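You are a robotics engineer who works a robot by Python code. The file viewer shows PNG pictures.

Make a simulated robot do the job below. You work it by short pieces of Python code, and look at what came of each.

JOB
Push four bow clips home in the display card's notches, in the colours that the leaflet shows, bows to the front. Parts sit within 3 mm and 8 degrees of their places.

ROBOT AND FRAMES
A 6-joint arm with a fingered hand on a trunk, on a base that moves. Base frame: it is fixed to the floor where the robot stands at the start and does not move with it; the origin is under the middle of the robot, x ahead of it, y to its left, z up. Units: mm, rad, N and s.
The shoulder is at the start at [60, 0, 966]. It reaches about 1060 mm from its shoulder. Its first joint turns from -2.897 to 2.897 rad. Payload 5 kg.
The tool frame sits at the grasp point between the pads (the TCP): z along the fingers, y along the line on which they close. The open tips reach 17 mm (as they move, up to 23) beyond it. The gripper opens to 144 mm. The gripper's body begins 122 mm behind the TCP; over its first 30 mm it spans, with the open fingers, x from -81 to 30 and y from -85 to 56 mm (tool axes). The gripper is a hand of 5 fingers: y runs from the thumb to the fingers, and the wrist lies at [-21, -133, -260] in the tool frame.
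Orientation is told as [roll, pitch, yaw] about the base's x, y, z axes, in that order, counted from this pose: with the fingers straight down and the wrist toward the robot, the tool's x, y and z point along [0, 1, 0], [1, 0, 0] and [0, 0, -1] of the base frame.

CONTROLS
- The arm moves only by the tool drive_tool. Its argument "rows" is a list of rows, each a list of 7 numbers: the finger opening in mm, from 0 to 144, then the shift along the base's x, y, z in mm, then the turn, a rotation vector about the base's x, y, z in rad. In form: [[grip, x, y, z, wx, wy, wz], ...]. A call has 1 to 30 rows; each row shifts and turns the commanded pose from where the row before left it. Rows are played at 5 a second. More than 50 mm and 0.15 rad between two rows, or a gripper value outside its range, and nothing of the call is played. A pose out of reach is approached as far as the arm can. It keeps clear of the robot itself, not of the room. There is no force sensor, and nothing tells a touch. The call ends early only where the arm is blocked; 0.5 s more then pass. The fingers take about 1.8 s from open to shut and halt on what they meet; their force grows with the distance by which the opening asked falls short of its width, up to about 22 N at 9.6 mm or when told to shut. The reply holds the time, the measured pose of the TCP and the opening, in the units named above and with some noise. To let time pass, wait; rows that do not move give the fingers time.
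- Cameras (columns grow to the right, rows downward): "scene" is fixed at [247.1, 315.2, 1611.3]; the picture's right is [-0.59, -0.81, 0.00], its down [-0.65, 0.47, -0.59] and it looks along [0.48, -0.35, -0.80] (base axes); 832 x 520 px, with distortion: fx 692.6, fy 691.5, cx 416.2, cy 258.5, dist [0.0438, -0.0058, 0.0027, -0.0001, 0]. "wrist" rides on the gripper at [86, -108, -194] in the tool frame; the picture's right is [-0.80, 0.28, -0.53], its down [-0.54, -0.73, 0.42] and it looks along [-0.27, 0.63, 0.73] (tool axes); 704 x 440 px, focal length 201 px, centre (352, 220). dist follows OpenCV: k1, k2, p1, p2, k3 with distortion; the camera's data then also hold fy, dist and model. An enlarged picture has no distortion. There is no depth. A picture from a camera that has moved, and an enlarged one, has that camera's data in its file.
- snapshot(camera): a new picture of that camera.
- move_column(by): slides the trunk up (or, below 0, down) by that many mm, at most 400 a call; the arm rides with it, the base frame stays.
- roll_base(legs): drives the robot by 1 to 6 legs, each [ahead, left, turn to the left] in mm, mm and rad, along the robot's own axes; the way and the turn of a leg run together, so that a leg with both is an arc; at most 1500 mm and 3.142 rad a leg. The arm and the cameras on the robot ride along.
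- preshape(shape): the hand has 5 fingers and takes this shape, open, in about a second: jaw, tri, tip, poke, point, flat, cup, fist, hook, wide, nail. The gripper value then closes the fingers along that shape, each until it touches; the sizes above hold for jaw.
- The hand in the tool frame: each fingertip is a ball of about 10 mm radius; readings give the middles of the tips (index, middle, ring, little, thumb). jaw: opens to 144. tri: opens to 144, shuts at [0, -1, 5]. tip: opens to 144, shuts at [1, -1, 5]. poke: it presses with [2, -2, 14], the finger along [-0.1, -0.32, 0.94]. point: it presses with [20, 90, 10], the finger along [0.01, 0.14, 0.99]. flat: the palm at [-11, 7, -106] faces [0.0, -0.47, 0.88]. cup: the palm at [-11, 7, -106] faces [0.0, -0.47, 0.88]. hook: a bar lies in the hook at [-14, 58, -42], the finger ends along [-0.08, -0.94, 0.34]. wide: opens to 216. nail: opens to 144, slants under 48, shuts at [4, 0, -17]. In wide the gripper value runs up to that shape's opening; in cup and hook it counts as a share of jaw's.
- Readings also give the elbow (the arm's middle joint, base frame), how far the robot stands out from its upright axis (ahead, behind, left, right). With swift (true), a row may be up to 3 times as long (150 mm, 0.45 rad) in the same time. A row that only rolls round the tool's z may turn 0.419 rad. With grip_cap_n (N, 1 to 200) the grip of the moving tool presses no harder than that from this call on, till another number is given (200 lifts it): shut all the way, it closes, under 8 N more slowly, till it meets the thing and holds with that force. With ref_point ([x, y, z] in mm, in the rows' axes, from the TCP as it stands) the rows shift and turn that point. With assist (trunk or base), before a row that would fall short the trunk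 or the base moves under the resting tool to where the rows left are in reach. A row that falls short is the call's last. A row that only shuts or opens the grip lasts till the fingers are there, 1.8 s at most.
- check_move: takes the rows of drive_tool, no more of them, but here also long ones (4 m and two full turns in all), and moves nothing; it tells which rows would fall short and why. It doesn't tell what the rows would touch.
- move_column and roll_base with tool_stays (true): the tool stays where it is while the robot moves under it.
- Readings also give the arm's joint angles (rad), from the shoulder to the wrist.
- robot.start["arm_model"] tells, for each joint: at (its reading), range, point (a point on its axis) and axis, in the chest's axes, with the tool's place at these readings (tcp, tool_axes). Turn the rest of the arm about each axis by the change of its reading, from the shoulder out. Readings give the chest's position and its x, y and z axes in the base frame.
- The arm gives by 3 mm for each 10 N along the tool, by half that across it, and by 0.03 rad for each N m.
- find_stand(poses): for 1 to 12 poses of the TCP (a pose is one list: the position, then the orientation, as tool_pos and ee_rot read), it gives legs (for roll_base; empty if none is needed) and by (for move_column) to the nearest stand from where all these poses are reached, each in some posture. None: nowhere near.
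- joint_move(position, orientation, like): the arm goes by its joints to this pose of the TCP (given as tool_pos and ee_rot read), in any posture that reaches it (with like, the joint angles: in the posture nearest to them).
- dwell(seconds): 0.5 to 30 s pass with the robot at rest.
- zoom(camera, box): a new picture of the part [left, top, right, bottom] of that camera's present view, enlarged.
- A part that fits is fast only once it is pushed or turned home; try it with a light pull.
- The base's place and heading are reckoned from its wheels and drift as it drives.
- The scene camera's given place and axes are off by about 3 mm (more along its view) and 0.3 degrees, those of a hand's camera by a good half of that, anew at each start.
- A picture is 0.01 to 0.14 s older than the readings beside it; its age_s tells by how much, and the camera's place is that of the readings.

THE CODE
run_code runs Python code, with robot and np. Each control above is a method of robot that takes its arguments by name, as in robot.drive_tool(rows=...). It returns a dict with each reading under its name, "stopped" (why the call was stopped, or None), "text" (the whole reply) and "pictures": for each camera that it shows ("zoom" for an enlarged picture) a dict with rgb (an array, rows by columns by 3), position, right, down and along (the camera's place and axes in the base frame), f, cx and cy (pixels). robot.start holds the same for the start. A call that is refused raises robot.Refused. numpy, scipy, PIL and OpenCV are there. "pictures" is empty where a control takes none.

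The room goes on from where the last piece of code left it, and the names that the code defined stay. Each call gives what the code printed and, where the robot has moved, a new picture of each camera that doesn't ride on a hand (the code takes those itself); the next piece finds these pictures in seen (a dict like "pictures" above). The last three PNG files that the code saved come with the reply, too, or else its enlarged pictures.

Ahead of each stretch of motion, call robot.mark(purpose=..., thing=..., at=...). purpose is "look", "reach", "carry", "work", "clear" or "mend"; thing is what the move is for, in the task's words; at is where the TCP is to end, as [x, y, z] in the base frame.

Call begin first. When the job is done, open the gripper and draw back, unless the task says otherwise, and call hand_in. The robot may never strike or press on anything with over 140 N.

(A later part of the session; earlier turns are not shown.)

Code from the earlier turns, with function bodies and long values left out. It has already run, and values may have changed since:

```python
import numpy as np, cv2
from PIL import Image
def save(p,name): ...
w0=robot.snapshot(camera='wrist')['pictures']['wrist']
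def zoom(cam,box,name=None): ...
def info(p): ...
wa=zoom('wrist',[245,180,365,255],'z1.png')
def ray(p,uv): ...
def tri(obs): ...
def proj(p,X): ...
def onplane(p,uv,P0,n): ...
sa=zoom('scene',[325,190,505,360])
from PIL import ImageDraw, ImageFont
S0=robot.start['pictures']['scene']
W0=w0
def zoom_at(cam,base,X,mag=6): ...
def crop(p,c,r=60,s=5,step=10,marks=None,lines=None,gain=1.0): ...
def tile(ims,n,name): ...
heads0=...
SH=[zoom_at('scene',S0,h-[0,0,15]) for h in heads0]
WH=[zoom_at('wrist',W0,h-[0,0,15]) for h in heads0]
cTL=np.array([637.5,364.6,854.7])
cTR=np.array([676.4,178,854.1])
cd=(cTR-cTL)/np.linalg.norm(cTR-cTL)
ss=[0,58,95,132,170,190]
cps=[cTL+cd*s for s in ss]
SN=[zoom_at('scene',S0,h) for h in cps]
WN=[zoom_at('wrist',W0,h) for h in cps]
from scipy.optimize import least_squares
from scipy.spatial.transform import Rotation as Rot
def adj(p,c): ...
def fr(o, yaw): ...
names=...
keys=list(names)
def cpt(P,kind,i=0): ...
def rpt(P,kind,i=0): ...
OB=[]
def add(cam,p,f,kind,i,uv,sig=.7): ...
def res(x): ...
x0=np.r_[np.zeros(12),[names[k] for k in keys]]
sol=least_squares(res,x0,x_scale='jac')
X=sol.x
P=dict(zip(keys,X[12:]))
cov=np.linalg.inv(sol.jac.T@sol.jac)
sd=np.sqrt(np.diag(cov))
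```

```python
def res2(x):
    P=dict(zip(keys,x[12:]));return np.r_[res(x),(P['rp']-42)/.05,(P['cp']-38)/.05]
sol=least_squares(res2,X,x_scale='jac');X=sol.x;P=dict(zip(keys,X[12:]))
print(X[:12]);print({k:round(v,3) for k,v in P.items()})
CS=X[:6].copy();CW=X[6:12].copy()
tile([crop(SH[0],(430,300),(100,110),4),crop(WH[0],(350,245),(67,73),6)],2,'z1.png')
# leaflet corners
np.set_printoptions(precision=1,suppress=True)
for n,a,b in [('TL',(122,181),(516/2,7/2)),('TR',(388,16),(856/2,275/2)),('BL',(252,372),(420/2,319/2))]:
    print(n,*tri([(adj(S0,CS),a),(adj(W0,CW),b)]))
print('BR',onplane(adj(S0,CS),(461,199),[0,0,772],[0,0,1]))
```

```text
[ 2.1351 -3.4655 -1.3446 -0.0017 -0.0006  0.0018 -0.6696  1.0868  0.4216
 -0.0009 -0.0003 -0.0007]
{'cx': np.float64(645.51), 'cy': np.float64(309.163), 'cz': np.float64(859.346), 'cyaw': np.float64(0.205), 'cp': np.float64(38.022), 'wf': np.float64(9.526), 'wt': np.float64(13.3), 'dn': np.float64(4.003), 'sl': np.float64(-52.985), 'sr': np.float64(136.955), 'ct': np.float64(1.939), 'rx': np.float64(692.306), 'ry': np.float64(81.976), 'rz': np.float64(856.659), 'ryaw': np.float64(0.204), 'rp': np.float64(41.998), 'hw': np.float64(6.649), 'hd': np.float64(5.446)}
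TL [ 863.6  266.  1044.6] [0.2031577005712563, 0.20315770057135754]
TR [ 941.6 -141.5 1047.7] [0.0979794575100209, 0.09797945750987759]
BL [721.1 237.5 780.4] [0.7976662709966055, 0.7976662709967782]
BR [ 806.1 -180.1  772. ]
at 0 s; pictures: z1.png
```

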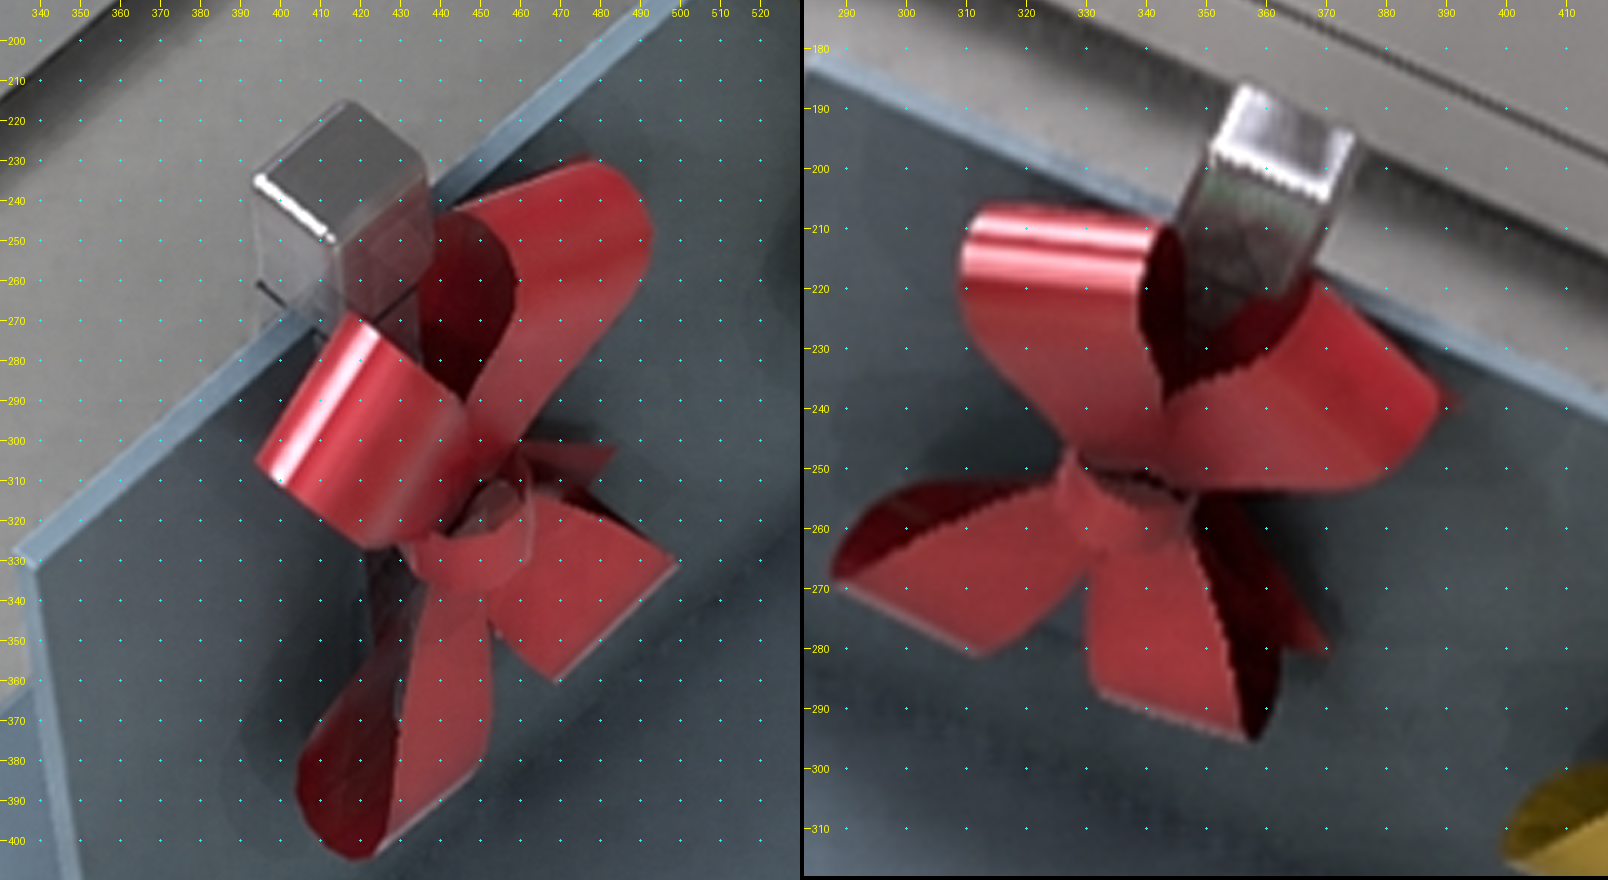

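```python
yaw=.2047
nn=np.array([np.cos(yaw),np.sin(yaw),0]);aa=np.array([np.sin(yaw),-np.cos(yaw),0]);zz=np.array([0,0,1.])
B=np.array([aa,nn,zz])
h0=rpt(P,'c',0)
s_=adj(SH[0],CS);w_=adj(WH[0],CW)
for n,a,b in [('Lloop top inner',(423,272),(343,210)),('Lloop top outer',(398,310),(311,208)),('knot',(449,330),(337,258)),('Rtail tip',(499,331),(357,295)),('Rtail in',(469,360),(332,287)),('Ltail in',(450,382),(312,281)),('Ltail out',(424,403),(287,268)),('back tail',(484,302),(370.5,281)),('Rloop top out',(485,233),(389,238))]:
    x,e=tri([(s_,a),(w_,b)]);print(n,B@(x-h0),np.round(e,2))
print('head bottom back-left',B@(onplane(s_,(394.5,260.5),h0-aa*3.6,aa)-h0))
print('plate top corner front',B@(onplane(s_,(338,332),h0-nn*.9,nn)-h0),B@(onplane(s_,(333,327),h0+nn*.9,nn)-h0))
for n,a,b in [('rack base FL',(sa,(249,490)),(wa,(25,175))),('plate TL',(sa,(207,379)),(wa,(96,44))),('plate BL',(sa,(219,449)),(wa,(65,127)))]:
    x,e=tri([(adj(a[0],CS),a[1]),(adj(b[0],CW),b[1])]);print(n,x,B@(x-h0),e)
LTL=np.array([863.6,266,1045.]);LTR=np.array([941.6,-141.5,1046]);LBL=np.array([721.1,237.5,780.4])
print('leaflet',B@(LTL-h0),B@(LTR-h0),B@(LBL-h0))
e1=(LTR-LTL)/np.linalg.norm(LTR-LTL);e2=LBL-LTL;e2-=e1*(e1@e2);e2/=np.linalg.norm(e2)
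def rect(p,O,e1,e2,w,h,s):
    g=np.mgrid[0:int(h*s),0:int(w*s)]/s
    uv=proj(p,(O+g[1].reshape(-1,1)*e1+g[0].reshape(-1,1)*e2)).astype(np.float32)
    return cv2.remap(p['rgb'],uv[:,0].reshape(g[0].shape),uv[:,1].reshape(g[0].shape),cv2.INTER_CUBIC)
zl=zoom('scene',[110,10,470,380])
Image.fromarray(rect(adj(zl,CS),LTL,e1,e2,415,305,3)).save('z1.png')
zl=zoom('scene',[270,190,410,300])
Image.fromarray(rect(adj(zl,CS),LTL+e1*105+e2*175,e1,e2,165,110,8)).save('z2.png')
```

```text
Lloop top inner [-4.1 -6.3 -4.1] [0.3 0.3]
Lloop top outer [-13.4  -7.8  -7.8] [0.1 0.1]
knot [  0.7  -7.  -32.6] [0.5 0.5]
Rtail tip [ 12.6 -10.5 -44.2] [0. 0.]
Rtail in [  3.6  -9.6 -47.1] [0.1 0.1]
Ltail in [ -3.5 -10.6 -46.9] [0.1 0.1]
Ltail out [-12.9 -12.2 -42.7] [0.1 0.1]
back tail [ 15.   -3.5 -42.3] [0.1 0.1]
Rloop top out [13.2 -8.  -6.1] [0.4 0.4]
head bottom back-left [ -3.6   3.6 -11. ]
plate top corner front [-25.2  -0.9 -10.3] [-25.    0.9 -10.4]
rack base FL [662.2 105.2 783.4] [-28.9 -24.8 -73.3] [0.9270679480954098, 0.9270679480952427]
plate TL [687.6 105.7 844.5] [-24.2   0.3 -12.1] [0.25768414005867185, 0.2576841400589719]
plate BL [687.  105.3 785.8] [-23.9  -0.5 -70.9] [0.3153185337115961, 0.31531853371126906]
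leaflet [-145.4  205.1  188.3] [269.5 198.7 189.3] [-146.4   59.8  -76.3]
at 0 s; pictures: z1.png, z2.png
```

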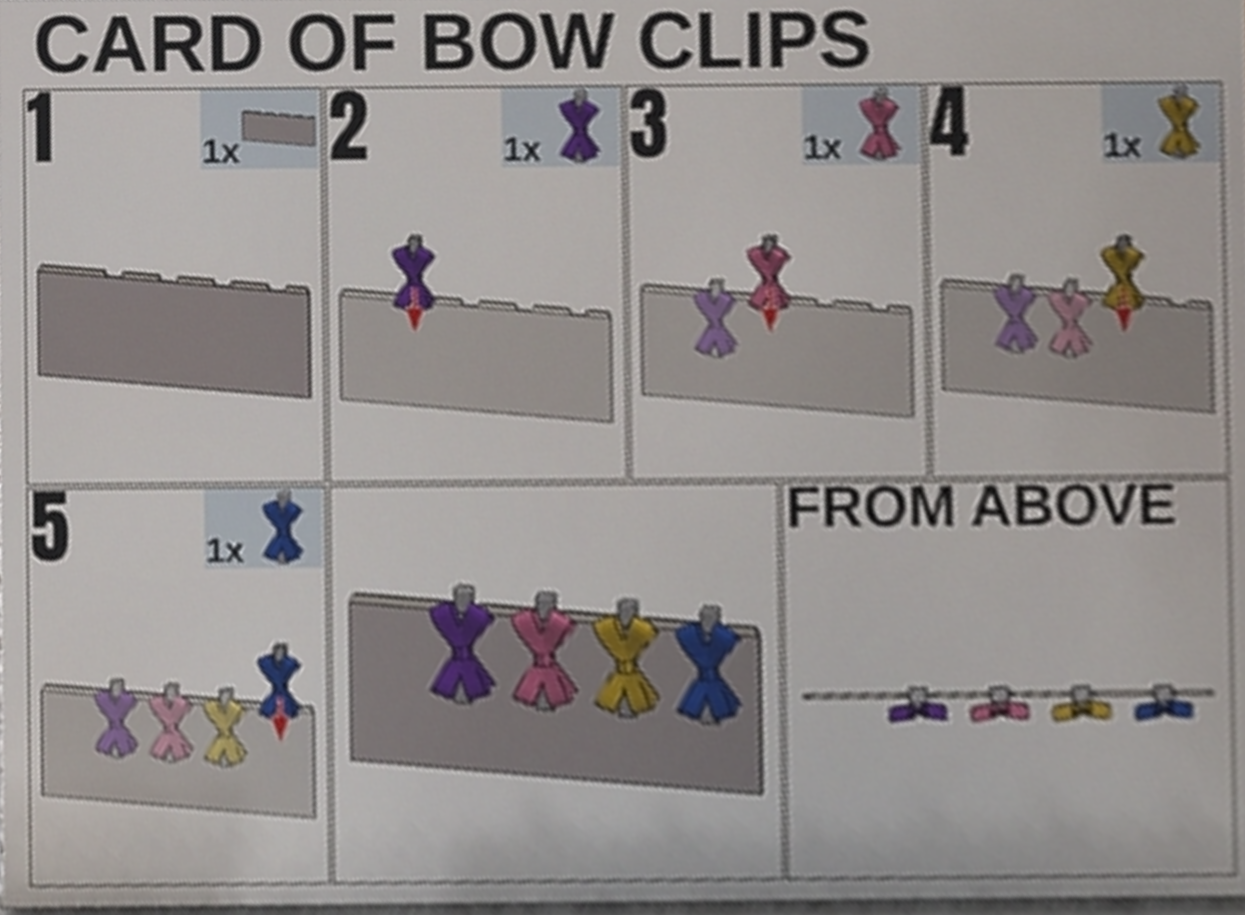

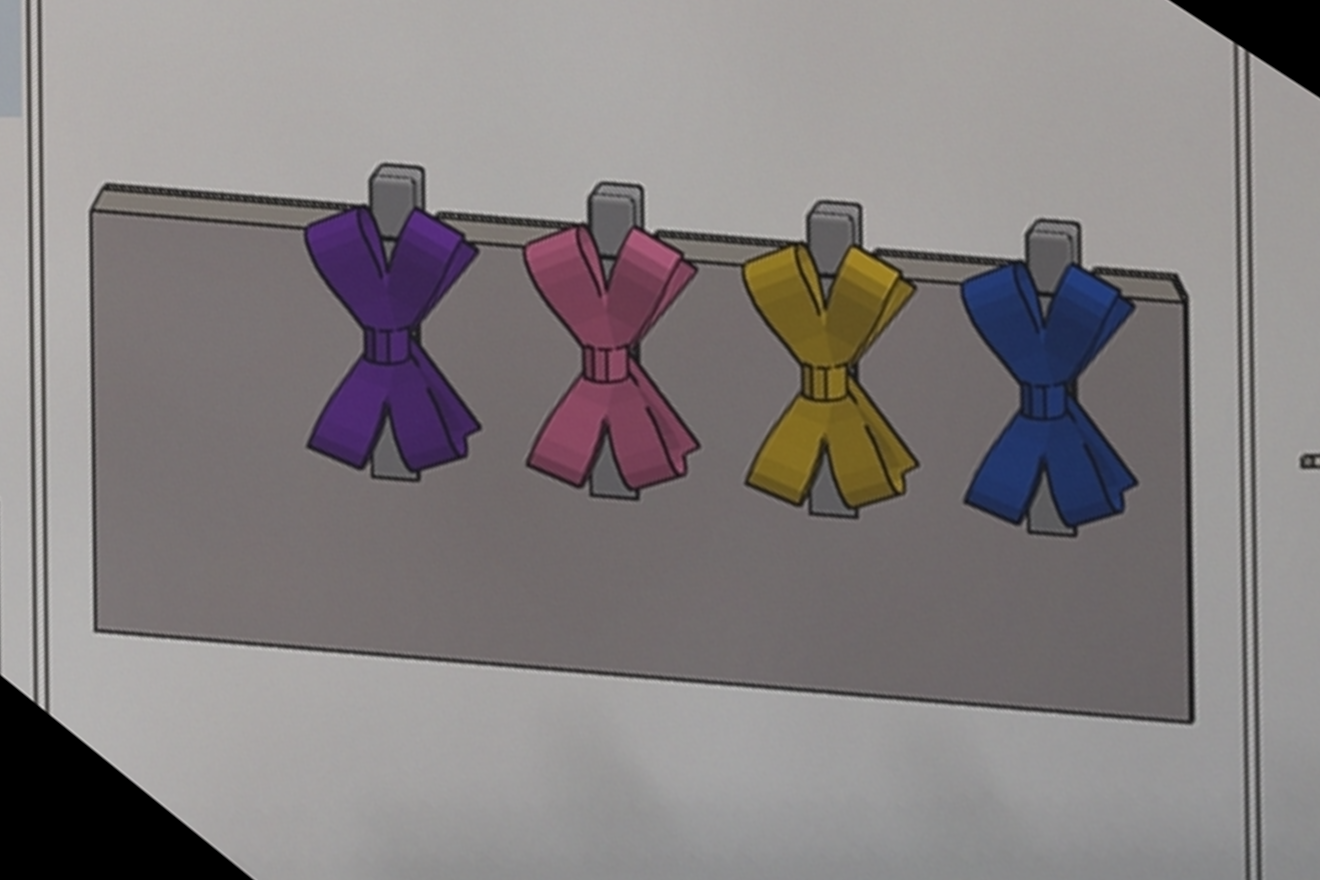

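```python
R0=np.array([[0,1,0],[1,0,0],[0,0,-1.]]).T
def Rt(rpy): return Rot.from_euler('xyz',rpy).as_matrix()@R0
cmd=dict(p=np.array(robot.start['tool_pos'],float),R=Rt([0,0,0]),g=144.)
LOG=[]
def show(r):
    LOG.append(r)
    print('t',r['t'],'pos',r['tool_pos'],'rot',r['ee_rot'],'gap',r['finger_gap'],'stopped',r['stopped'],'| cmd',np.round(cmd['p'],1),'chest',r['chest position'],'base',r['robot x, y, heading'])
    print('  tips',r['fingertips'])
def mkrows(pts,Rs,gs):
    rows=[];p=cmd['p'];R=cmd['R']
    for q,Q,g in zip(pts,Rs,gs):
        rows.append([float(g)]+[float(v) for v in q-p]+[float(v) for v in Rot.from_matrix(Q@R.T).as_rotvec()]);p=q;R=Q
    return rows
def play(pts,Rs,gs,**k):
    rows=mkrows(pts,Rs,gs)
    r=robot.drive_tool(rows=rows,**k)
    cmd.update(p=np.array(pts[-1],float),R=Rs[-1],g=gs[-1]);show(r);return r
def ease(n):
    u=np.arange(1,n+1)/n;return u*u*(3-2*u)
def path(p1,n,R1=None,g1=None,ctrl=None,lin=False,gn=None):
    p0=cmd['p'];Ra=cmd['R'];R1=Ra if R1 is None else R1;g0=cmd['g'];g1=g0 if g1 is None else g1
    u=np.arange(1,n+1)/n if lin else ease(n)
    C=[p0]+list(ctrl or [])+[np.array(p1,float)]
    def bez(t):
        c=[np.array(x,float) for x in C]
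        while len(c)>1:c=[c[i]*(1-t)+c[i+1]*t for i in range(len(c)-1)]
        return c[0]
    w=Rot.from_matrix(R1@Ra.T).as_rotvec();gn=gn or n
    return [bez(t) for t in u],[Rot.from_rotvec(w*t).as_matrix()@Ra for t in u],[g0+(g1-g0)*min(1,(i+1)/gn) for i in range(n)]
RW=Rt([0,0,yaw])
hp=rpt(P,'c',2)
hover=hp+nn*(-4.3+1)+aa*1+zz*(25+5)
pl=path(hover,11,RW,38,ctrl=[hover+zz*70-nn*20],gn=8)
print(robot.check_move(rows=mkrows(*pl))['text'])
robot.mark(purpose='reach',thing='purple bow clip',at=[float(v) for v in hp-nn*3.3-zz*10])
r=robot.preshape(shape='tip');show(r)
r=play(*pl)
W1=robot.snapshot(camera='wrist')['pictures']['wrist']
Image.fromarray(W1['rgb']).resize((1408,880),Image.LANCZOS).save('w0.png')
```

```text
every row is in reach
fingertips at the last pose, as now bent (base frame): [[783.0, 23.0, 882.0], [789.0, -1.0, 881.0], [795.0, -24.0, 887.0], [796.0, -46.0, 913.0], [624.0, -19.0, 884.0]]
t 0.9 pos [535.7, -55.0, 1029.7] rot [-0.003, -0.001, -0.001] gap 139.9 stopped None | cmd [ 535.8  -55.  1029.5] chest [0.1, 0.6, 966.3] base [-2.2, 0.3, -0.004]
  tips [[0.5, 76.0, 6.3], [-12.9, -5.3, -59.7], [-37.5, -9.9, -75.5], [-51.8, -12.7, -80.9], [0.1, -82.8, 3.5]]
t 4.2 pos [706.5, -3.6, 887.7] rot [-0.001, 0.005, 0.205] gap 39.2 stopped None | cmd [706.3  -1.9 886.7] chest [1.6, -0.2, 964.9] base [-2.2, 0.3, -0.004]
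  tips [[-0.2, 27.2, 4.8], [-11.7, -5.5, -65.7], [-35.1, -9.8, -79.0], [-51.2, -11.9, -87.7], [0.0, -31.3, 4.5]]
at 4 s; pictures: scene, w0.png
```

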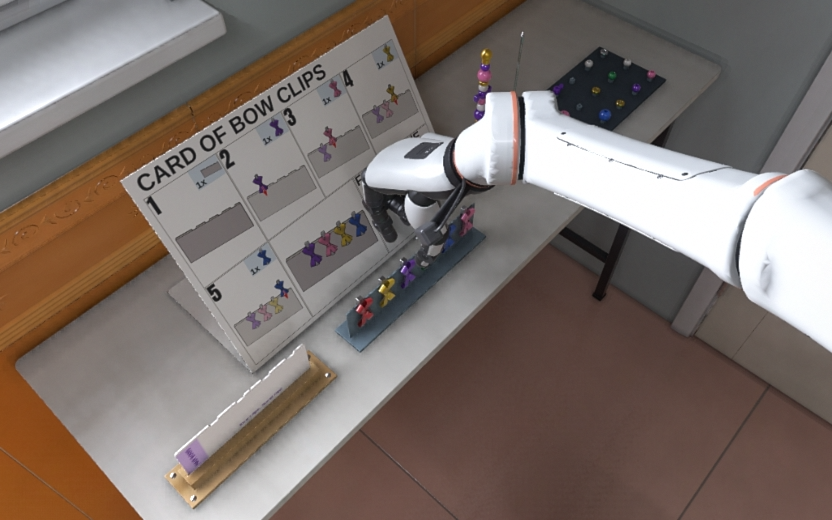

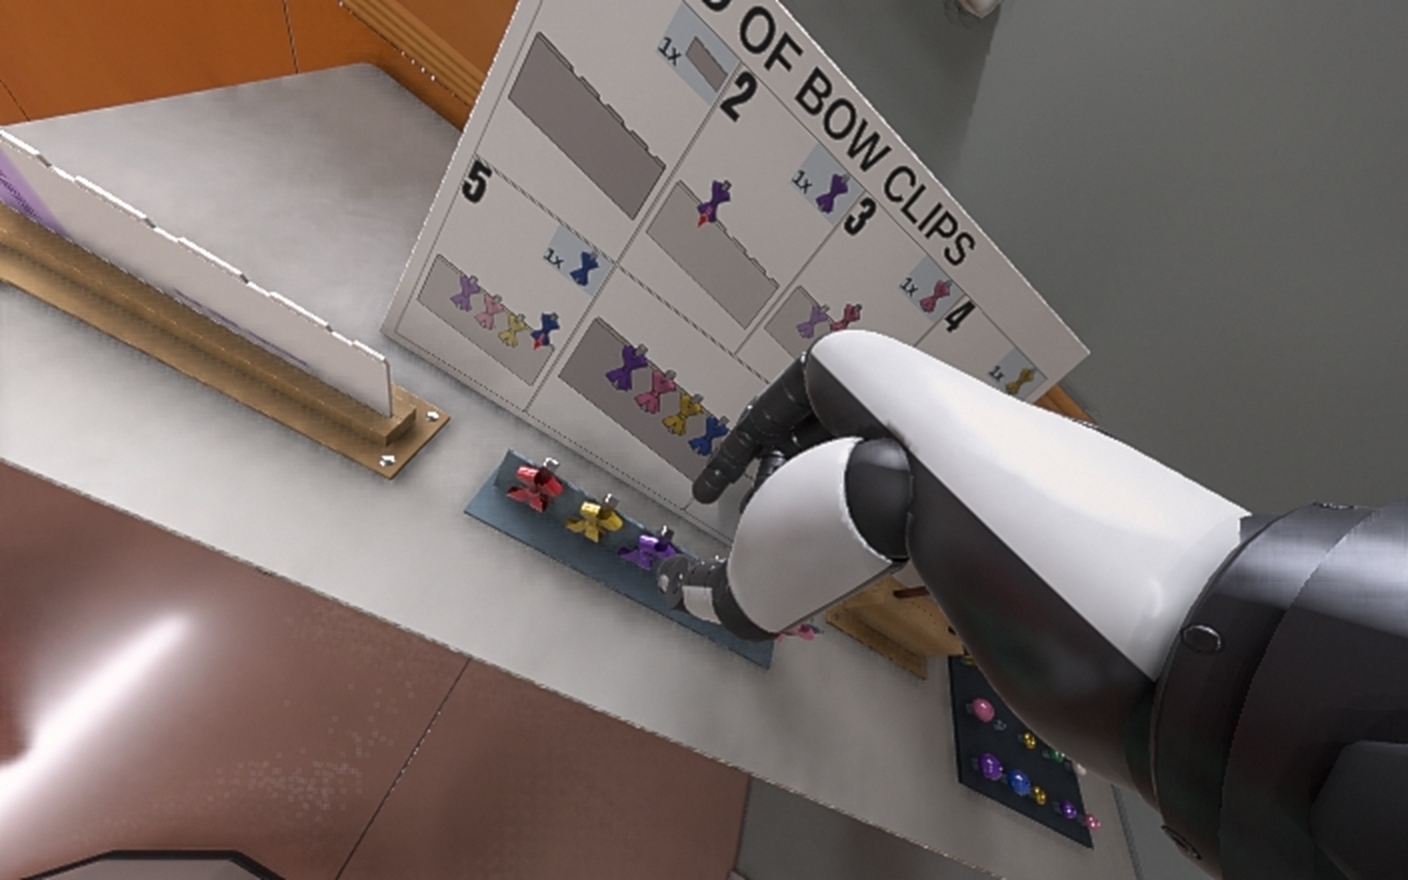

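```python
for i in range(3):
    r=robot.snapshot(camera='wrist');print({k:v for k,v in r.items() if k not in('pictures','text')});info(r['pictures']['wrist'])
S1=seen['scene']
heads=[rpt(P,'c',i) for i in range(6)]
WH1=[zoom_at('wrist',W1,h-[0,0,5]) for h in heads[:3]]
cps=[cpt(P,'c',i) for i in range(4)]+[cpt(P,'Rs')]
WN1=[zoom_at('wrist',W1,h) for h in cps]
ims=[]
for i,p in enumerate(WH1):
    q=adj(p,CW);ims.append(crop(p,proj(q,heads[i]-zz*3)[0],40,6,marks=[proj(q,rpt(P,k,i))[0] for k in('FL','BL','FR','BR')],gain=1.3))
for i,p in list(enumerate(WN1))[1:4]:
    q=adj(p,CW);ims.append(crop(p,proj(q,cps[i])[0],80,3,step=20,marks=[proj(q,cpt(P,k,i))[0] for k in('lt','lf','rf','rt')]))
tile(ims,3,'z1.png')
sf=zoom('scene',[350,200,488,290],'z2.png')
wf=zoom('wrist',[290,225,408,305],'z3.png')
```

```text
{'stopped': None, 'taken': ''}
{'position': [584.0, 58.2, 1082.0], 'right': [0.4427, -0.7207, 0.5334], 'down': [-0.6024, -0.6798, -0.4185], 'along': [0.6642, -0.136, -0.7351], 'f': 201.1, 'cx': 352.0, 'cy': 220.0, 'age_s': 0.022} (440, 704, 3)
{'stopped': None, 'taken': ''}
{'position': [584.0, 58.2, 1082.0], 'right': [0.4427, -0.7207, 0.5334], 'down': [-0.6024, -0.6798, -0.4185], 'along': [0.6642, -0.136, -0.7351], 'f': 201.1, 'cx': 352.0, 'cy': 220.0, 'age_s': 0.022} (440, 704, 3)
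{'stopped': None, 'taken': ''}
{'position': [584.0, 58.2, 1082.0], 'right': [0.4427, -0.7207, 0.5334], 'down': [-0.6024, -0.6798, -0.4185], 'along': [0.6642, -0.136, -0.7351], 'f': 201.1, 'cx': 352.0, 'cy': 220.0, 'age_s': 0.022} (440, 704, 3)
at 4 s; pictures: z1.png, z2.png, z3.png
```

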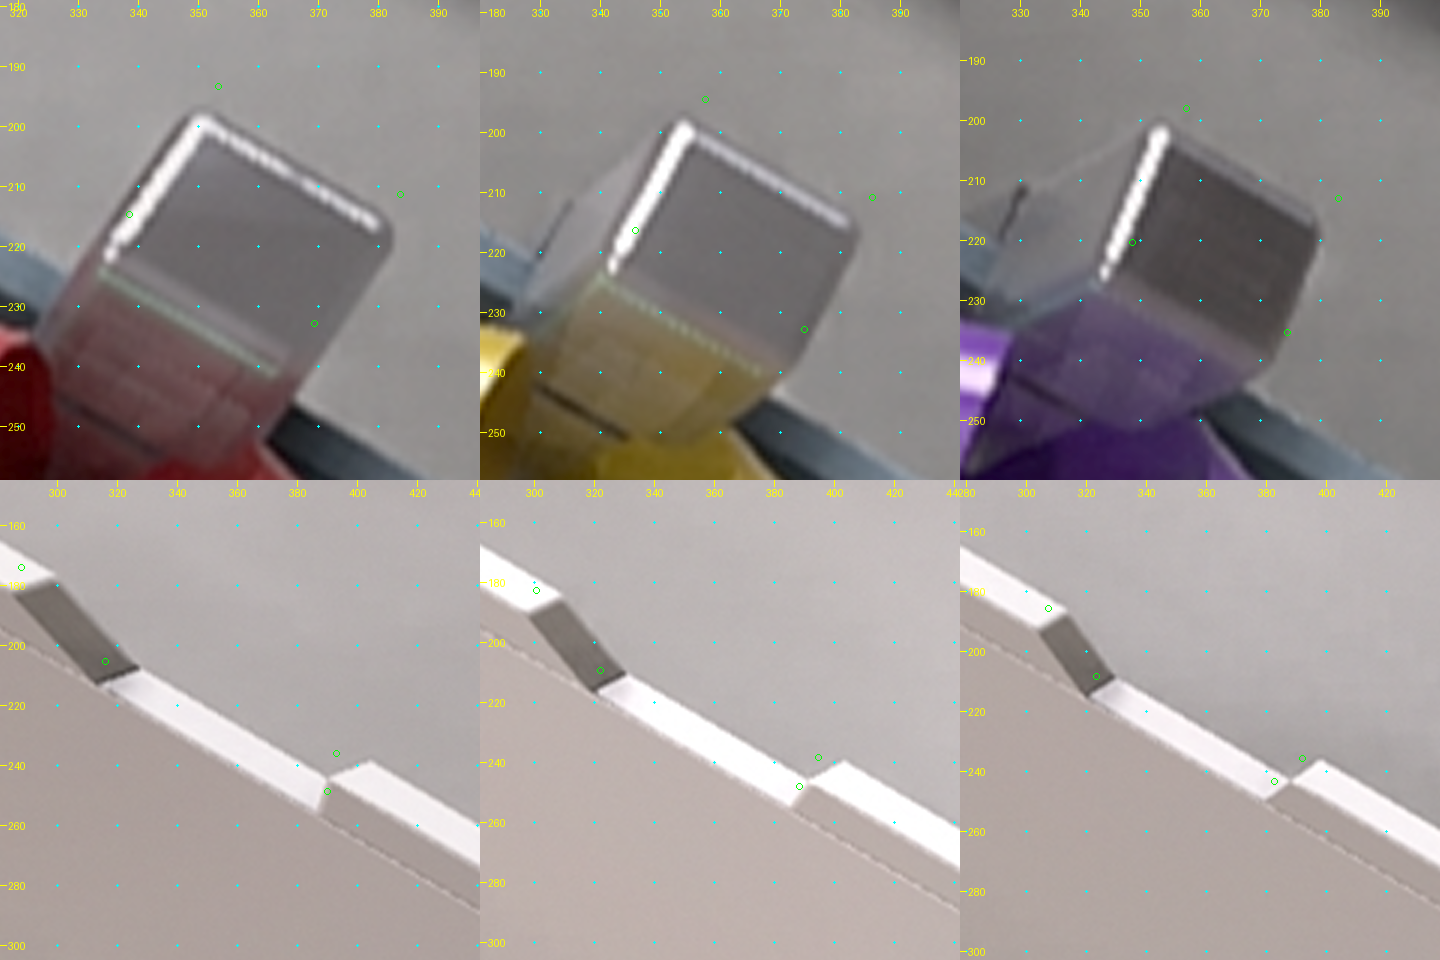

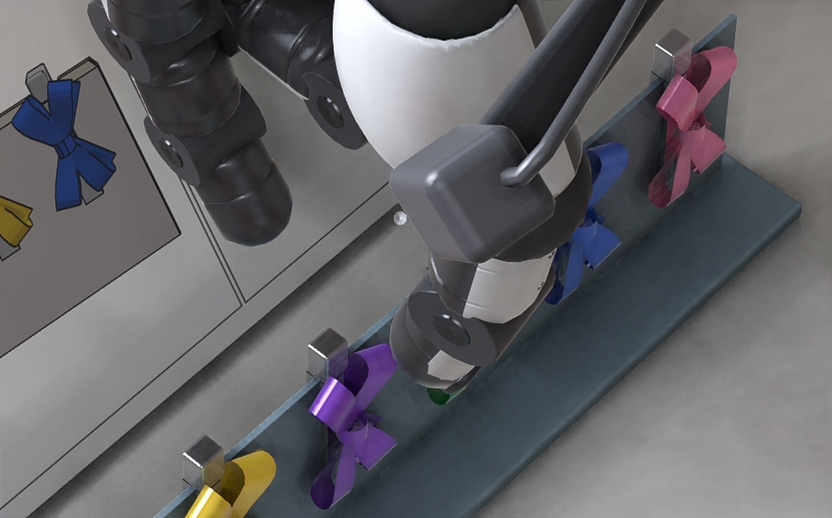

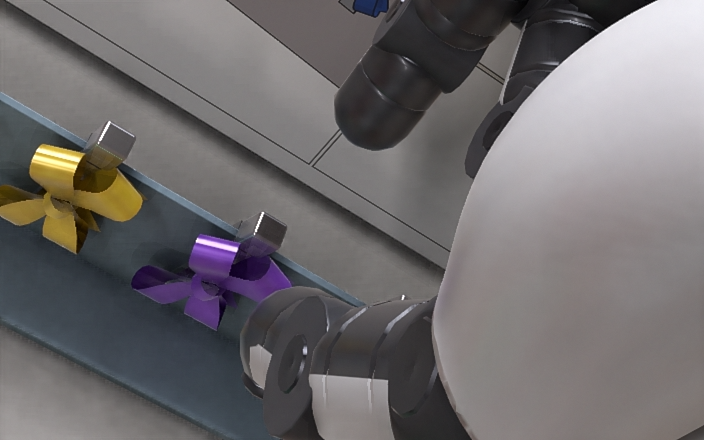

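```python
def adjw(p,c,e=np.zeros(6)):
    # c: mount error in camera axes; e: reading noise of this view in base axes (about the camera)
    q=dict(p);C=np.array([p['right'],p['down'],p['along']]).T
    U,_,Vt=np.linalg.svd(C);C=U@Vt
    C2=Rot.from_rotvec(e[3:]).as_matrix()@C@Rot.from_rotvec(c[3:]).as_matrix()
    q['position']=p['position']+C@c[:3]+e[:3]+np.cross(e[3:],C@np.array([0,0,-230.]))*1.0
    q['right'],q['down'],q['along']=C2.T
    return q
OB=[(('w0' if o[0]=='w' else o[0]),)+o[1:] for o in OB]
for i,d in enumerate([dict(FL=(335.3,221.5),BL=(350.7,199.3),BR=(379.5,216.3)),dict(FL=(342,222.5),BL=(354,199.8),BR=(381,215)),dict(FL=(344,225.3),BL=(353.3,202.5))]):
    for k,uv in d.items():add('w1',WH1[i],rpt,k,i,uv,1)
for i,d in {1:dict(lt=(285.3,182),lf=(313,213.7),rf=(386.7,255.7),rt=(390,244.3),rtb=(404.7,239),ltb=(300,177)),
            2:dict(lt=(298,190),lf=(319.7,217),rf=(385.7,255),rt=(391.3,246),rtb=(403.3,239.7),ltb=(309,184.7)),
            3:dict(lt=(303.7,192.3),lf=(320.3,215.3),rf=(379.7,249.7),rt=(388.3,243.3),rtb=(398,236.3),ltb=(314,186.3))}.items():
    for k,uv in d.items():add('w1',WN1[i],cpt,k,i,uv,.8)
EV={}
def bundle(scale=True):
    global P,CS,CM,EV
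    views=sorted({o[0] for o in OB if o[0]!='s'});nk=len(keys)
    def un(x):return x[:6],x[6:12],dict(zip(keys,x[12:12+nk])),{v:x[12+nk+6*i:18+nk+6*i] for i,v in enumerate(views)}
    def rs(x):
        cs,cm,Q,E=un(x);r=[];cache={}
        for cam,p,f,kind,i,uv,sig in OB:
            if id(p) not in cache:cache[id(p)]=adj(p,cs) if cam=='s' else adjw(p,cm,E[cam])
            r+=list((proj(cache[id(p)],f(Q,kind,i))[0]-uv)/sig)
        r+=list(cs[:3]/2.5)+list(cs[3:]/.004)+list(cm[:3]/1.4)+list(cm[3:]/.0025)
        for v in views:r+=list(E[v][:3]/.25)+list(E[v][3:]/.0012)
        if scale:r+=[(Q['rp']-42)/.05,(Q['cp']-38)/.05]
        return np.array(r)
    x0=np.r_[CS,CM,[P[k] for k in keys],np.concatenate([EV.get(v,np.zeros(6)) for v in views])]
    s=least_squares(rs,x0,x_scale='jac');CS,CM,P,EV=un(s.x)
    sd=np.sqrt(np.diag(np.linalg.inv(s.jac.T@s.jac)))
    with np.printoptions(precision=4,suppress=True):
        print('cost',2*s.cost,len(s.fun),'max',np.abs(s.fun).max());print('CS',CS);print('CM',CM,sd[6:12]);print(EV)
    print({k:(round(float(P[k]),3),round(float(d),3)) for k,d in zip(keys,sd[12:])})
CM=np.zeros(6)
bundle(False);bundle(True)
def tips(r):
    R=Rt(r['ee_rot']);return np.array(r['tool_pos'])+np.array(r['fingertips'])@R.T
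T=tips(LOG[-1]);print(T[[0,4]])
def circ(p,Xc,rad):
    d=Xc-p['position'];d/=np.linalg.norm(d);u=np.cross(d,zz);u/=np.linalg.norm(u);v=np.cross(d,u)
    return proj(p,np.array([Xc+rad*(u*np.cos(t)+v*np.sin(t)) for t in np.linspace(0,2*np.pi,40)]))
q=adjw(wf,CM,EV['w1']);q2=adj(sf,CS)
tile([crop(wf,(350,220),(150,210),2,step=0,lines=[circ(q,T[0],10),circ(q,T[4],10)],gain=1.4),crop(sf,(350,280),(170,210),2,step=0,lines=[circ(q2,T[0],10),circ(q2,T[4],10)],gain=1.4)],2,'z1.png')
```

```text
cost 57.62594678266737 228 max 1.6977263901794402
CS [ 1.5719 -4.1256 -1.2407 -0.0016  0.0006  0.0012]
CM [ 0.075  -0.1247 -0.4616 -0.004  -0.0001 -0.001 ] [1.2436 1.2701 1.2654 0.0017 0.0014 0.0017]
{'w0': array([-0.1906, -0.0285, -0.058 , -0.0003,  0.001 , -0.0002]), 'w1': array([ 0.1749,  0.0698,  0.0704, -0.0001, -0.0002, -0.0001])}
{'cx': (644.967, 1.293), 'cy': (308.343, 1.294), 'cz': (857.256, 1.564), 'cyaw': (0.205, 0.002), 'cp': (38.111, 0.088), 'wf': (9.522, 0.057), 'wt': (13.364, 0.053), 'dn': (4.022, 0.06), 'sl': (-53.112, 0.155), 'sr': (137.284, 0.325), 'ct': (1.909, 0.046), 'rx': (691.811, 1.394), 'ry': (80.562, 1.347), 'rz': (854.323, 1.607), 'ryaw': (0.204, 0.002), 'rp': (42.086, 0.11), 'hw': (6.55, 0.108), 'hd': (5.516, 0.095)}
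cost 58.85054827917758 230 max 1.6737793609725031
CS [ 1.9463 -4.1494 -2.0706 -0.0019  0.0007  0.0013]
CM [-0.2264 -0.3486 -0.8863 -0.0041 -0.0001 -0.0012] [1.1825 1.2428 1.2054 0.0017 0.0013 0.0017]
{'w0': array([-0.1224, -0.0125, -0.133 , -0.0005,  0.0009, -0.0003]), 'w1': array([ 0.103 ,  0.054 ,  0.1537,  0.    ,  0.    , -0.    ])}
{'cx': (644.387, 1.181), 'cy': (308.176, 1.243), 'cz': (858.097, 1.355), 'cyaw': (0.205, 0.002), 'cp': (38.025, 0.041), 'wf': (9.5, 0.054), 'wt': (13.333, 0.045), 'dn': (4.012, 0.059), 'sl': (-52.993, 0.111), 'sr': (136.977, 0.166), 'ct': (1.906, 0.046), 'rx': (691.177, 1.242), 'ry': (80.908, 1.251), 'rz': (855.163, 1.382), 'ryaw': (0.204, 0.002), 'rp': (42.004, 0.044), 'hw': (6.535, 0.107), 'hd': (5.505, 0.094)}
[[733.1   1.7 882.8]
 [675.8 -10.  883.4]]
at 4 s; pictures: z1.png
```

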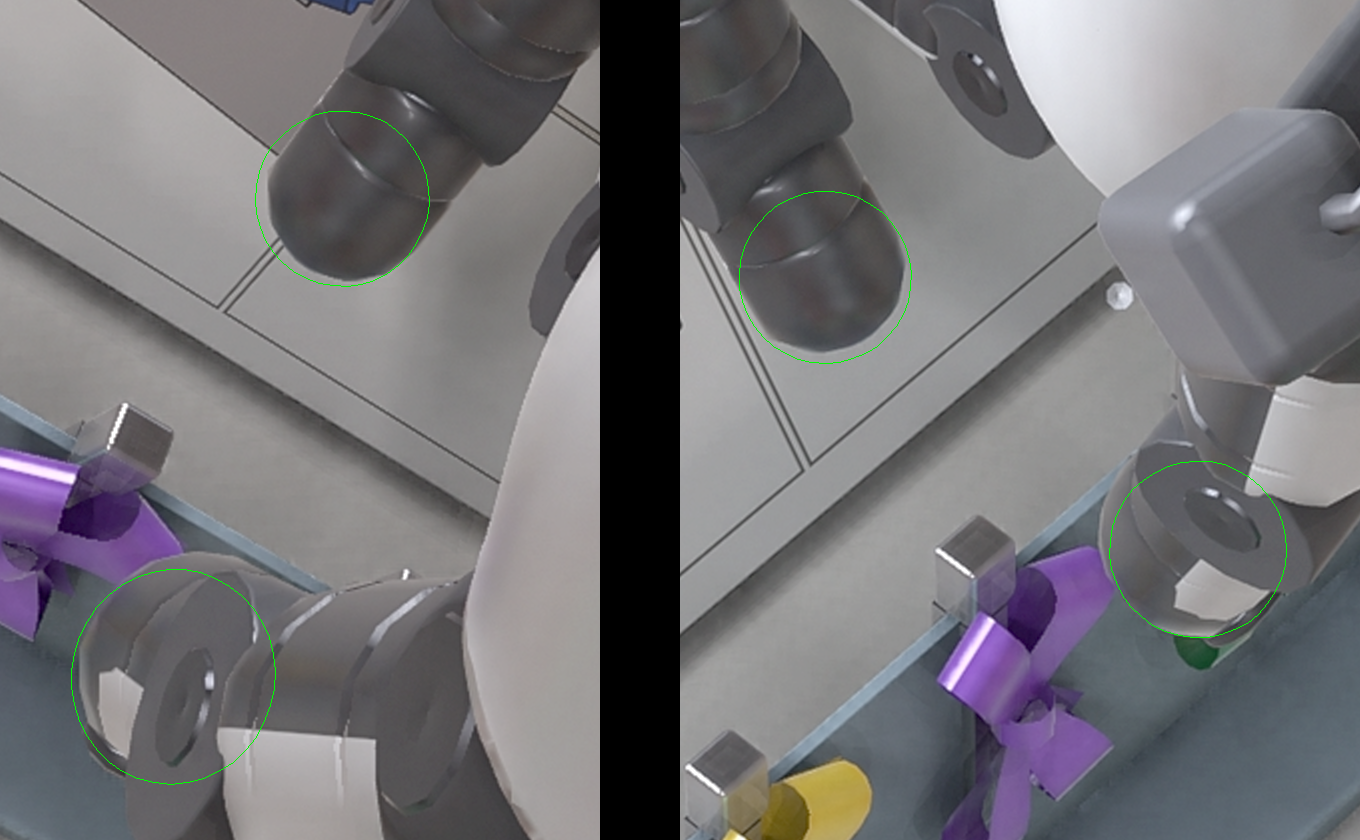

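```python
def meas(r=None):
    r=r or LOG[-1];return np.array(r['tool_pos'],float),Rt(r['ee_rot'])
def rel(o,r=None):
    p,R=meas(r);print('TCP rel (s,t,z)',np.round(B@(p-o),2),'rot err (s,t,z)',np.round(B@Rot.from_matrix(R@RW.T).as_rotvec()*1000,1),'mrad')
hp=rpt(P,'c',2);rel(hp)
goal=hp+nn*-3.0+zz*-10
err=meas()[0]-cmd['p']
r=play(*path(goal-err*0.7,6,g1=32));rel(hp)
def wz(box=(290,225,408,305)):return zoom('wrist',list(box))
wf=wz();save(wf,'z1.png');sf=zoom('scene',[350,215,488,305],'z2.png')
```

```text
TCP rel (s,t,z) [ 1.9 -2.1 32.5] rot err (s,t,z) [-5.  -1.   0.3] mrad
t 5.7 pos [705.7, -0.4, 846.3] rot [-0.002, 0.007, 0.204] gap 32.4 stopped None | cmd [705.1  -0.8 844.4] chest [1.8, -0.2, 964.9] base [-2.2, 0.3, -0.004]
  tips [[-0.3, 26.4, 5.1], [-11.7, -5.8, -67.2], [-35.5, -10.3, -79.7], [-52.1, -10.6, -88.4], [-0.4, -27.0, 5.6]]
TCP rel (s,t,z) [-1.4 -2.2 -8.9] rot err (s,t,z) [-7.  -2.  -0.7] mrad
at 6 s; pictures: scene, z1.png, z2.png
```

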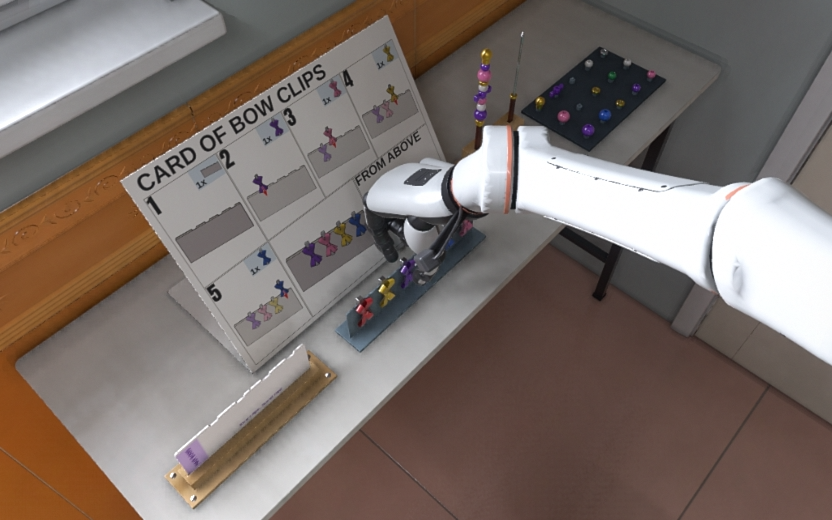

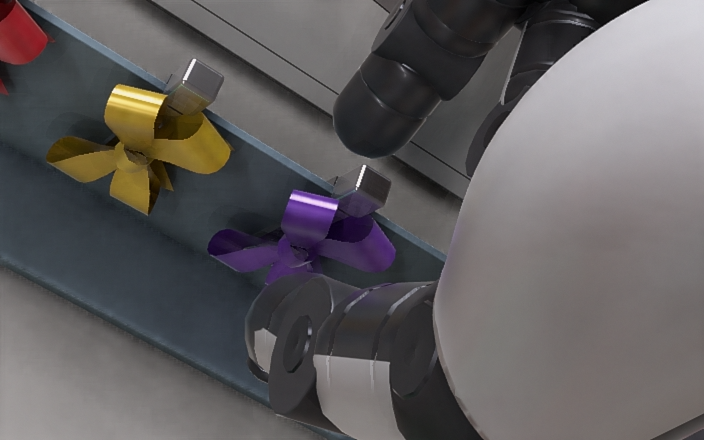

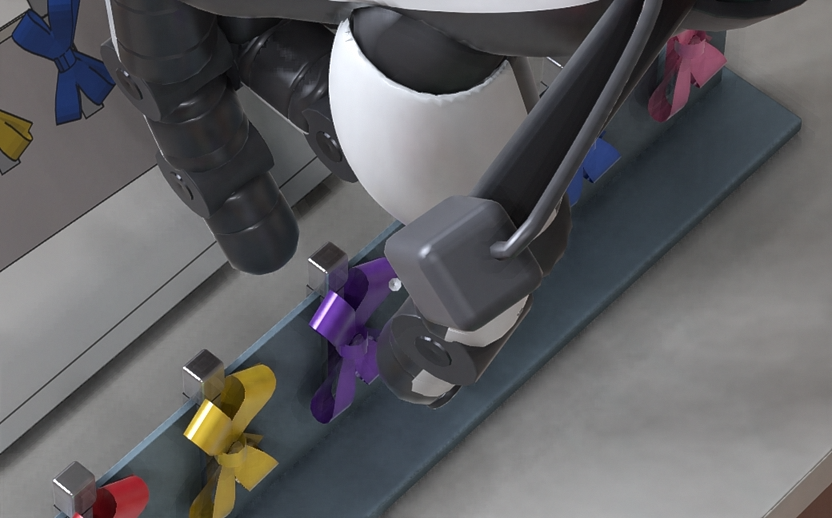

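```python
pre=wf;pre_r=LOG[-1]
p1=cmd['p']+aa*1.3-zz*1.0-nn*0.5
pl=path(p1,2,g1=22,lin=True)
pts=pl[0]+[p1];Rs=pl[1]+[RW];gs=pl[2]+[0]
r=play(pts,Rs,gs,grip_cap_n=16);rel(hp)
g1=wz();g1r=r;save(g1,'z1.png');sf=zoom('scene',[350,215,488,305],'z2.png')
```

```text
t 7.6 pos [703.2, -1.8, 843.6] rot [-0.002, 0.007, 0.204] gap 21.2 stopped None | cmd [704.9  -2.2 843.4] chest [1.4, -0.3, 964.9] base [-2.2, 0.3, -0.004]
  tips [[1.9, 13.8, 3.2], [-12.2, -5.5, -81.9], [-35.0, -8.4, -91.6], [-52.3, -7.8, -98.7], [0.2, -17.6, 3.3]]
TCP rel (s,t,z) [ -0.6  -5.  -11.6] rot err (s,t,z) [-7.  -2.  -0.7] mrad
at 8 s; pictures: scene, z1.png, z2.png
```

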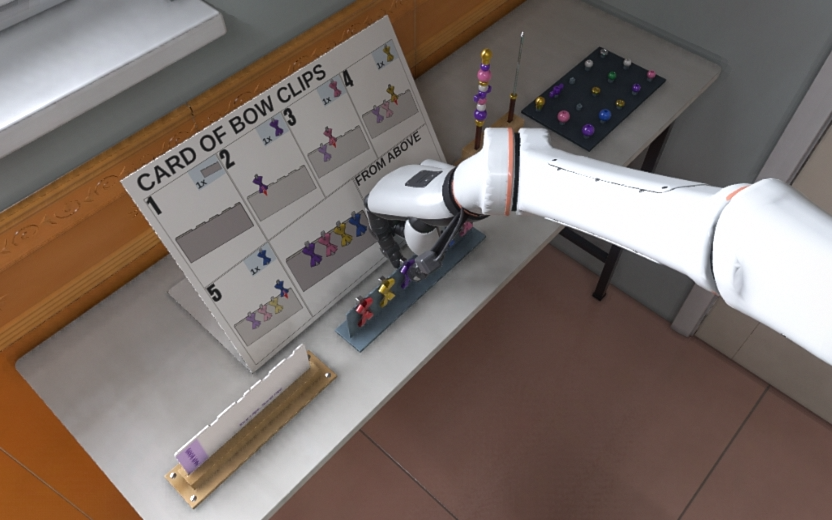

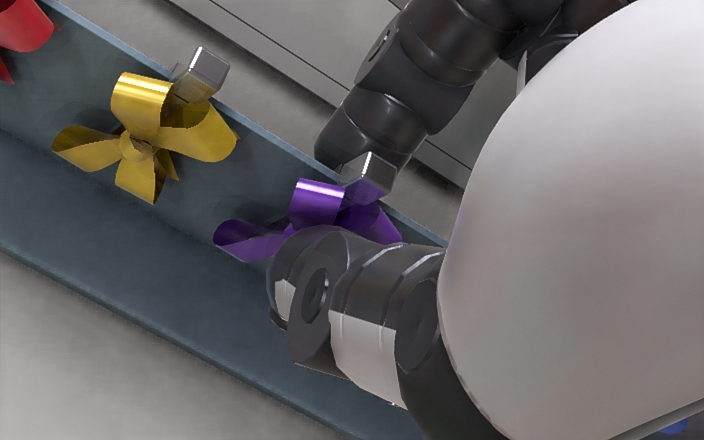

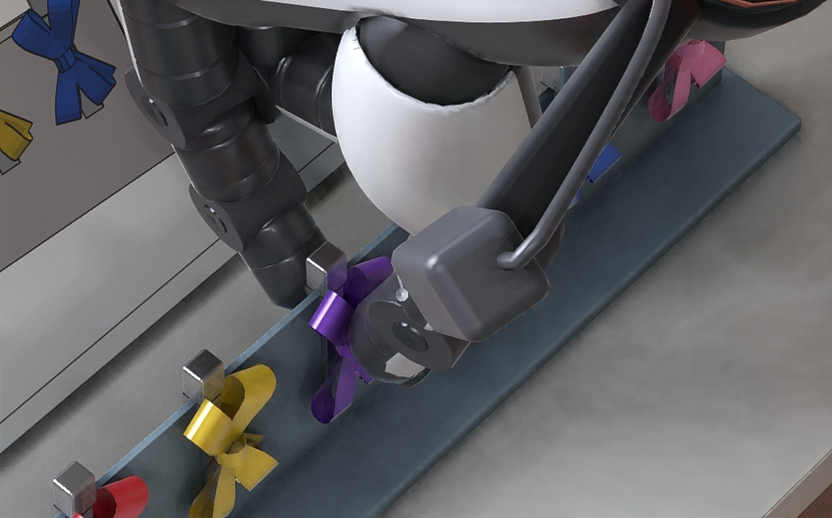

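```python
T=tips(LOG[-1]);print([B@(t-hp) for t in T[[0,4]]])
q=adjw(g1,CM);q2=adj(sf,CS)
def hm(q,i):return [proj(q,rpt(P,k,i))[0] for k in('FL','BL','FR','BR')]
tile([crop(g1,(300,180),(130,140),3,step=20,lines=[circ(q,T[0],9.3),circ(q,T[4],10)],marks=hm(q,2)+hm(q,1),gain=1.5),crop(sf,(320,290),(130,140),3,step=20,lines=[circ(q2,T[0],9.3),circ(q2,T[4],10)],marks=hm(q2,2)+hm(q2,1),gain=1.5)],2,'z1.png')
print(LOG[-1]['text'])
```

```text
[array([ -2.5,   8.8, -14.9]), array([ -0.8, -22.6, -14.7])]
t: 7.6
tool_pos: [703.2, -1.8, 843.6]
ee_rot: [-0.002, 0.007, 0.204]
finger_gap: 21.2
shape: tip
fingertips: [[1.9, 13.8, 3.2], [-12.2, -5.5, -81.9], [-35.0, -8.4, -91.6], [-52.3, -7.8, -98.7], [0.2, -17.6, 3.3]]
joint angles: [0.096, 0.328, 0.0, 1.798, 0.304, 0.501, -0.766]
elbow: [210.1, -13.7, 1287.4]
joints allow a turn about the tool's z of: [0.0, -1.745]
trunk travel left (down, up): [-375.0, 215.0]
robot x, y, heading: [-2.2, 0.3, -0.004]
stands out: [769.0, 319.0, 319.0, 319.0]
chest position: [1.4, -0.3, 964.9]
chest axes: [[1.0, 0.0, -0.001], [0.0, 1.0, -0.0002], [0.001, 0.0002, 1.0]]
at 8 s; pictures: z1.png
```

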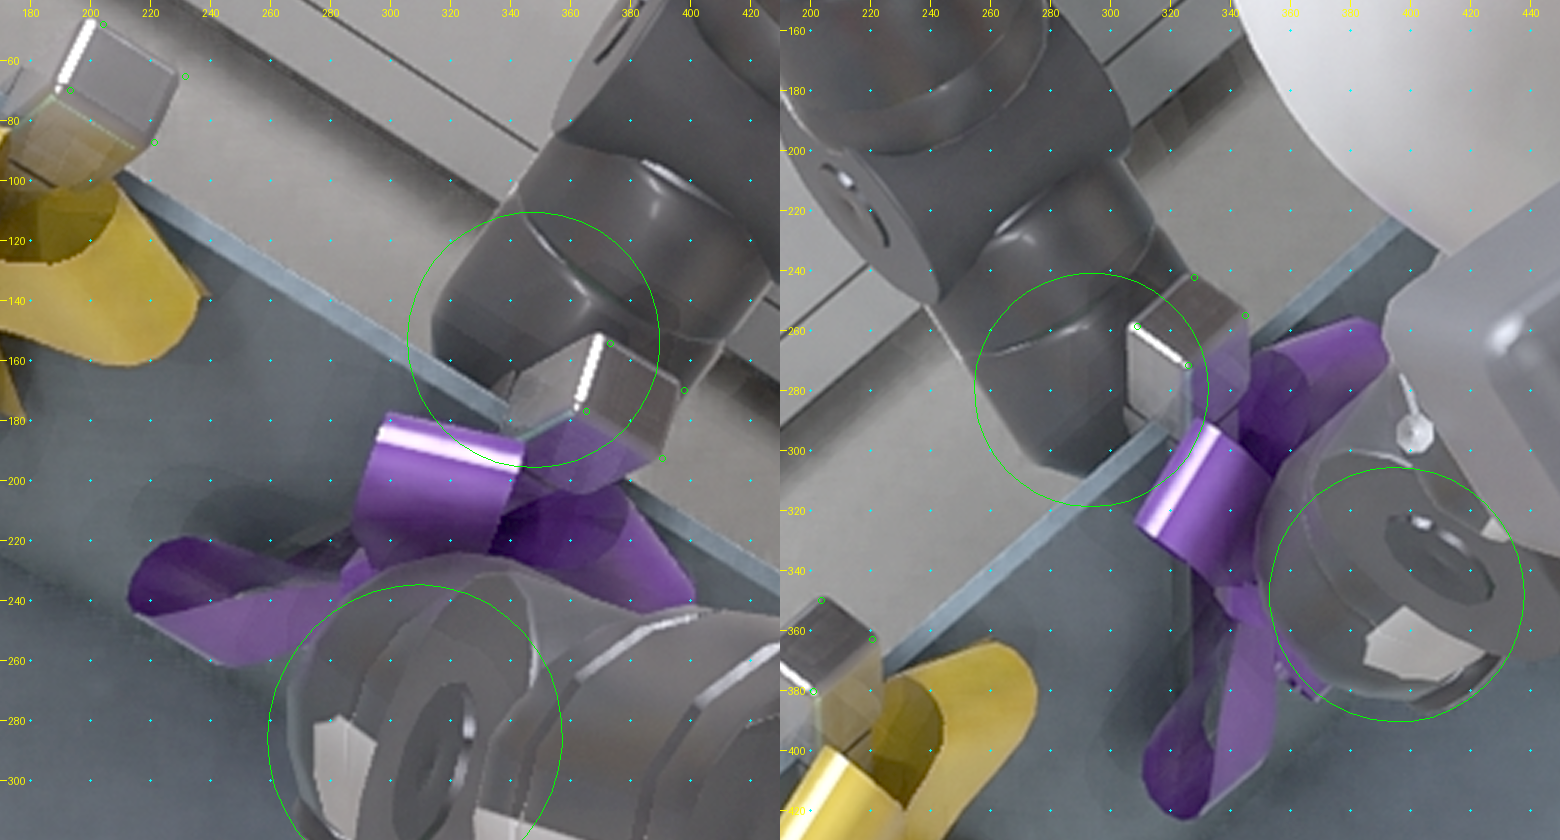

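```python
r=robot.dwell(seconds=0.5);show(r);rel(hp)
g1b=wz();g1br=r
tile([crop(g1,(300,180),(130,140),3,step=20,gain=1.5),crop(g1b,(300,180),(130,140),3,step=20,gain=1.5)],2,'z1.png')
```

```text
t 8.1 pos [703.1, -1.8, 843.7] rot [-0.002, 0.007, 0.204] gap 21.2 stopped None | cmd [704.9  -2.2 843.4] chest [1.4, -0.3, 964.9] base [-2.2, 0.3, -0.004]
  tips [[1.9, 13.8, 3.2], [-11.1, -3.4, -83.8], [-35.4, -5.0, -93.4], [-51.3, -7.8, -100.5], [0.2, -17.6, 3.3]]
TCP rel (s,t,z) [ -0.6  -5.1 -11.5] rot err (s,t,z) [-7.  -2.  -0.7] mrad
at 8 s; pictures: scene, z1.png
```

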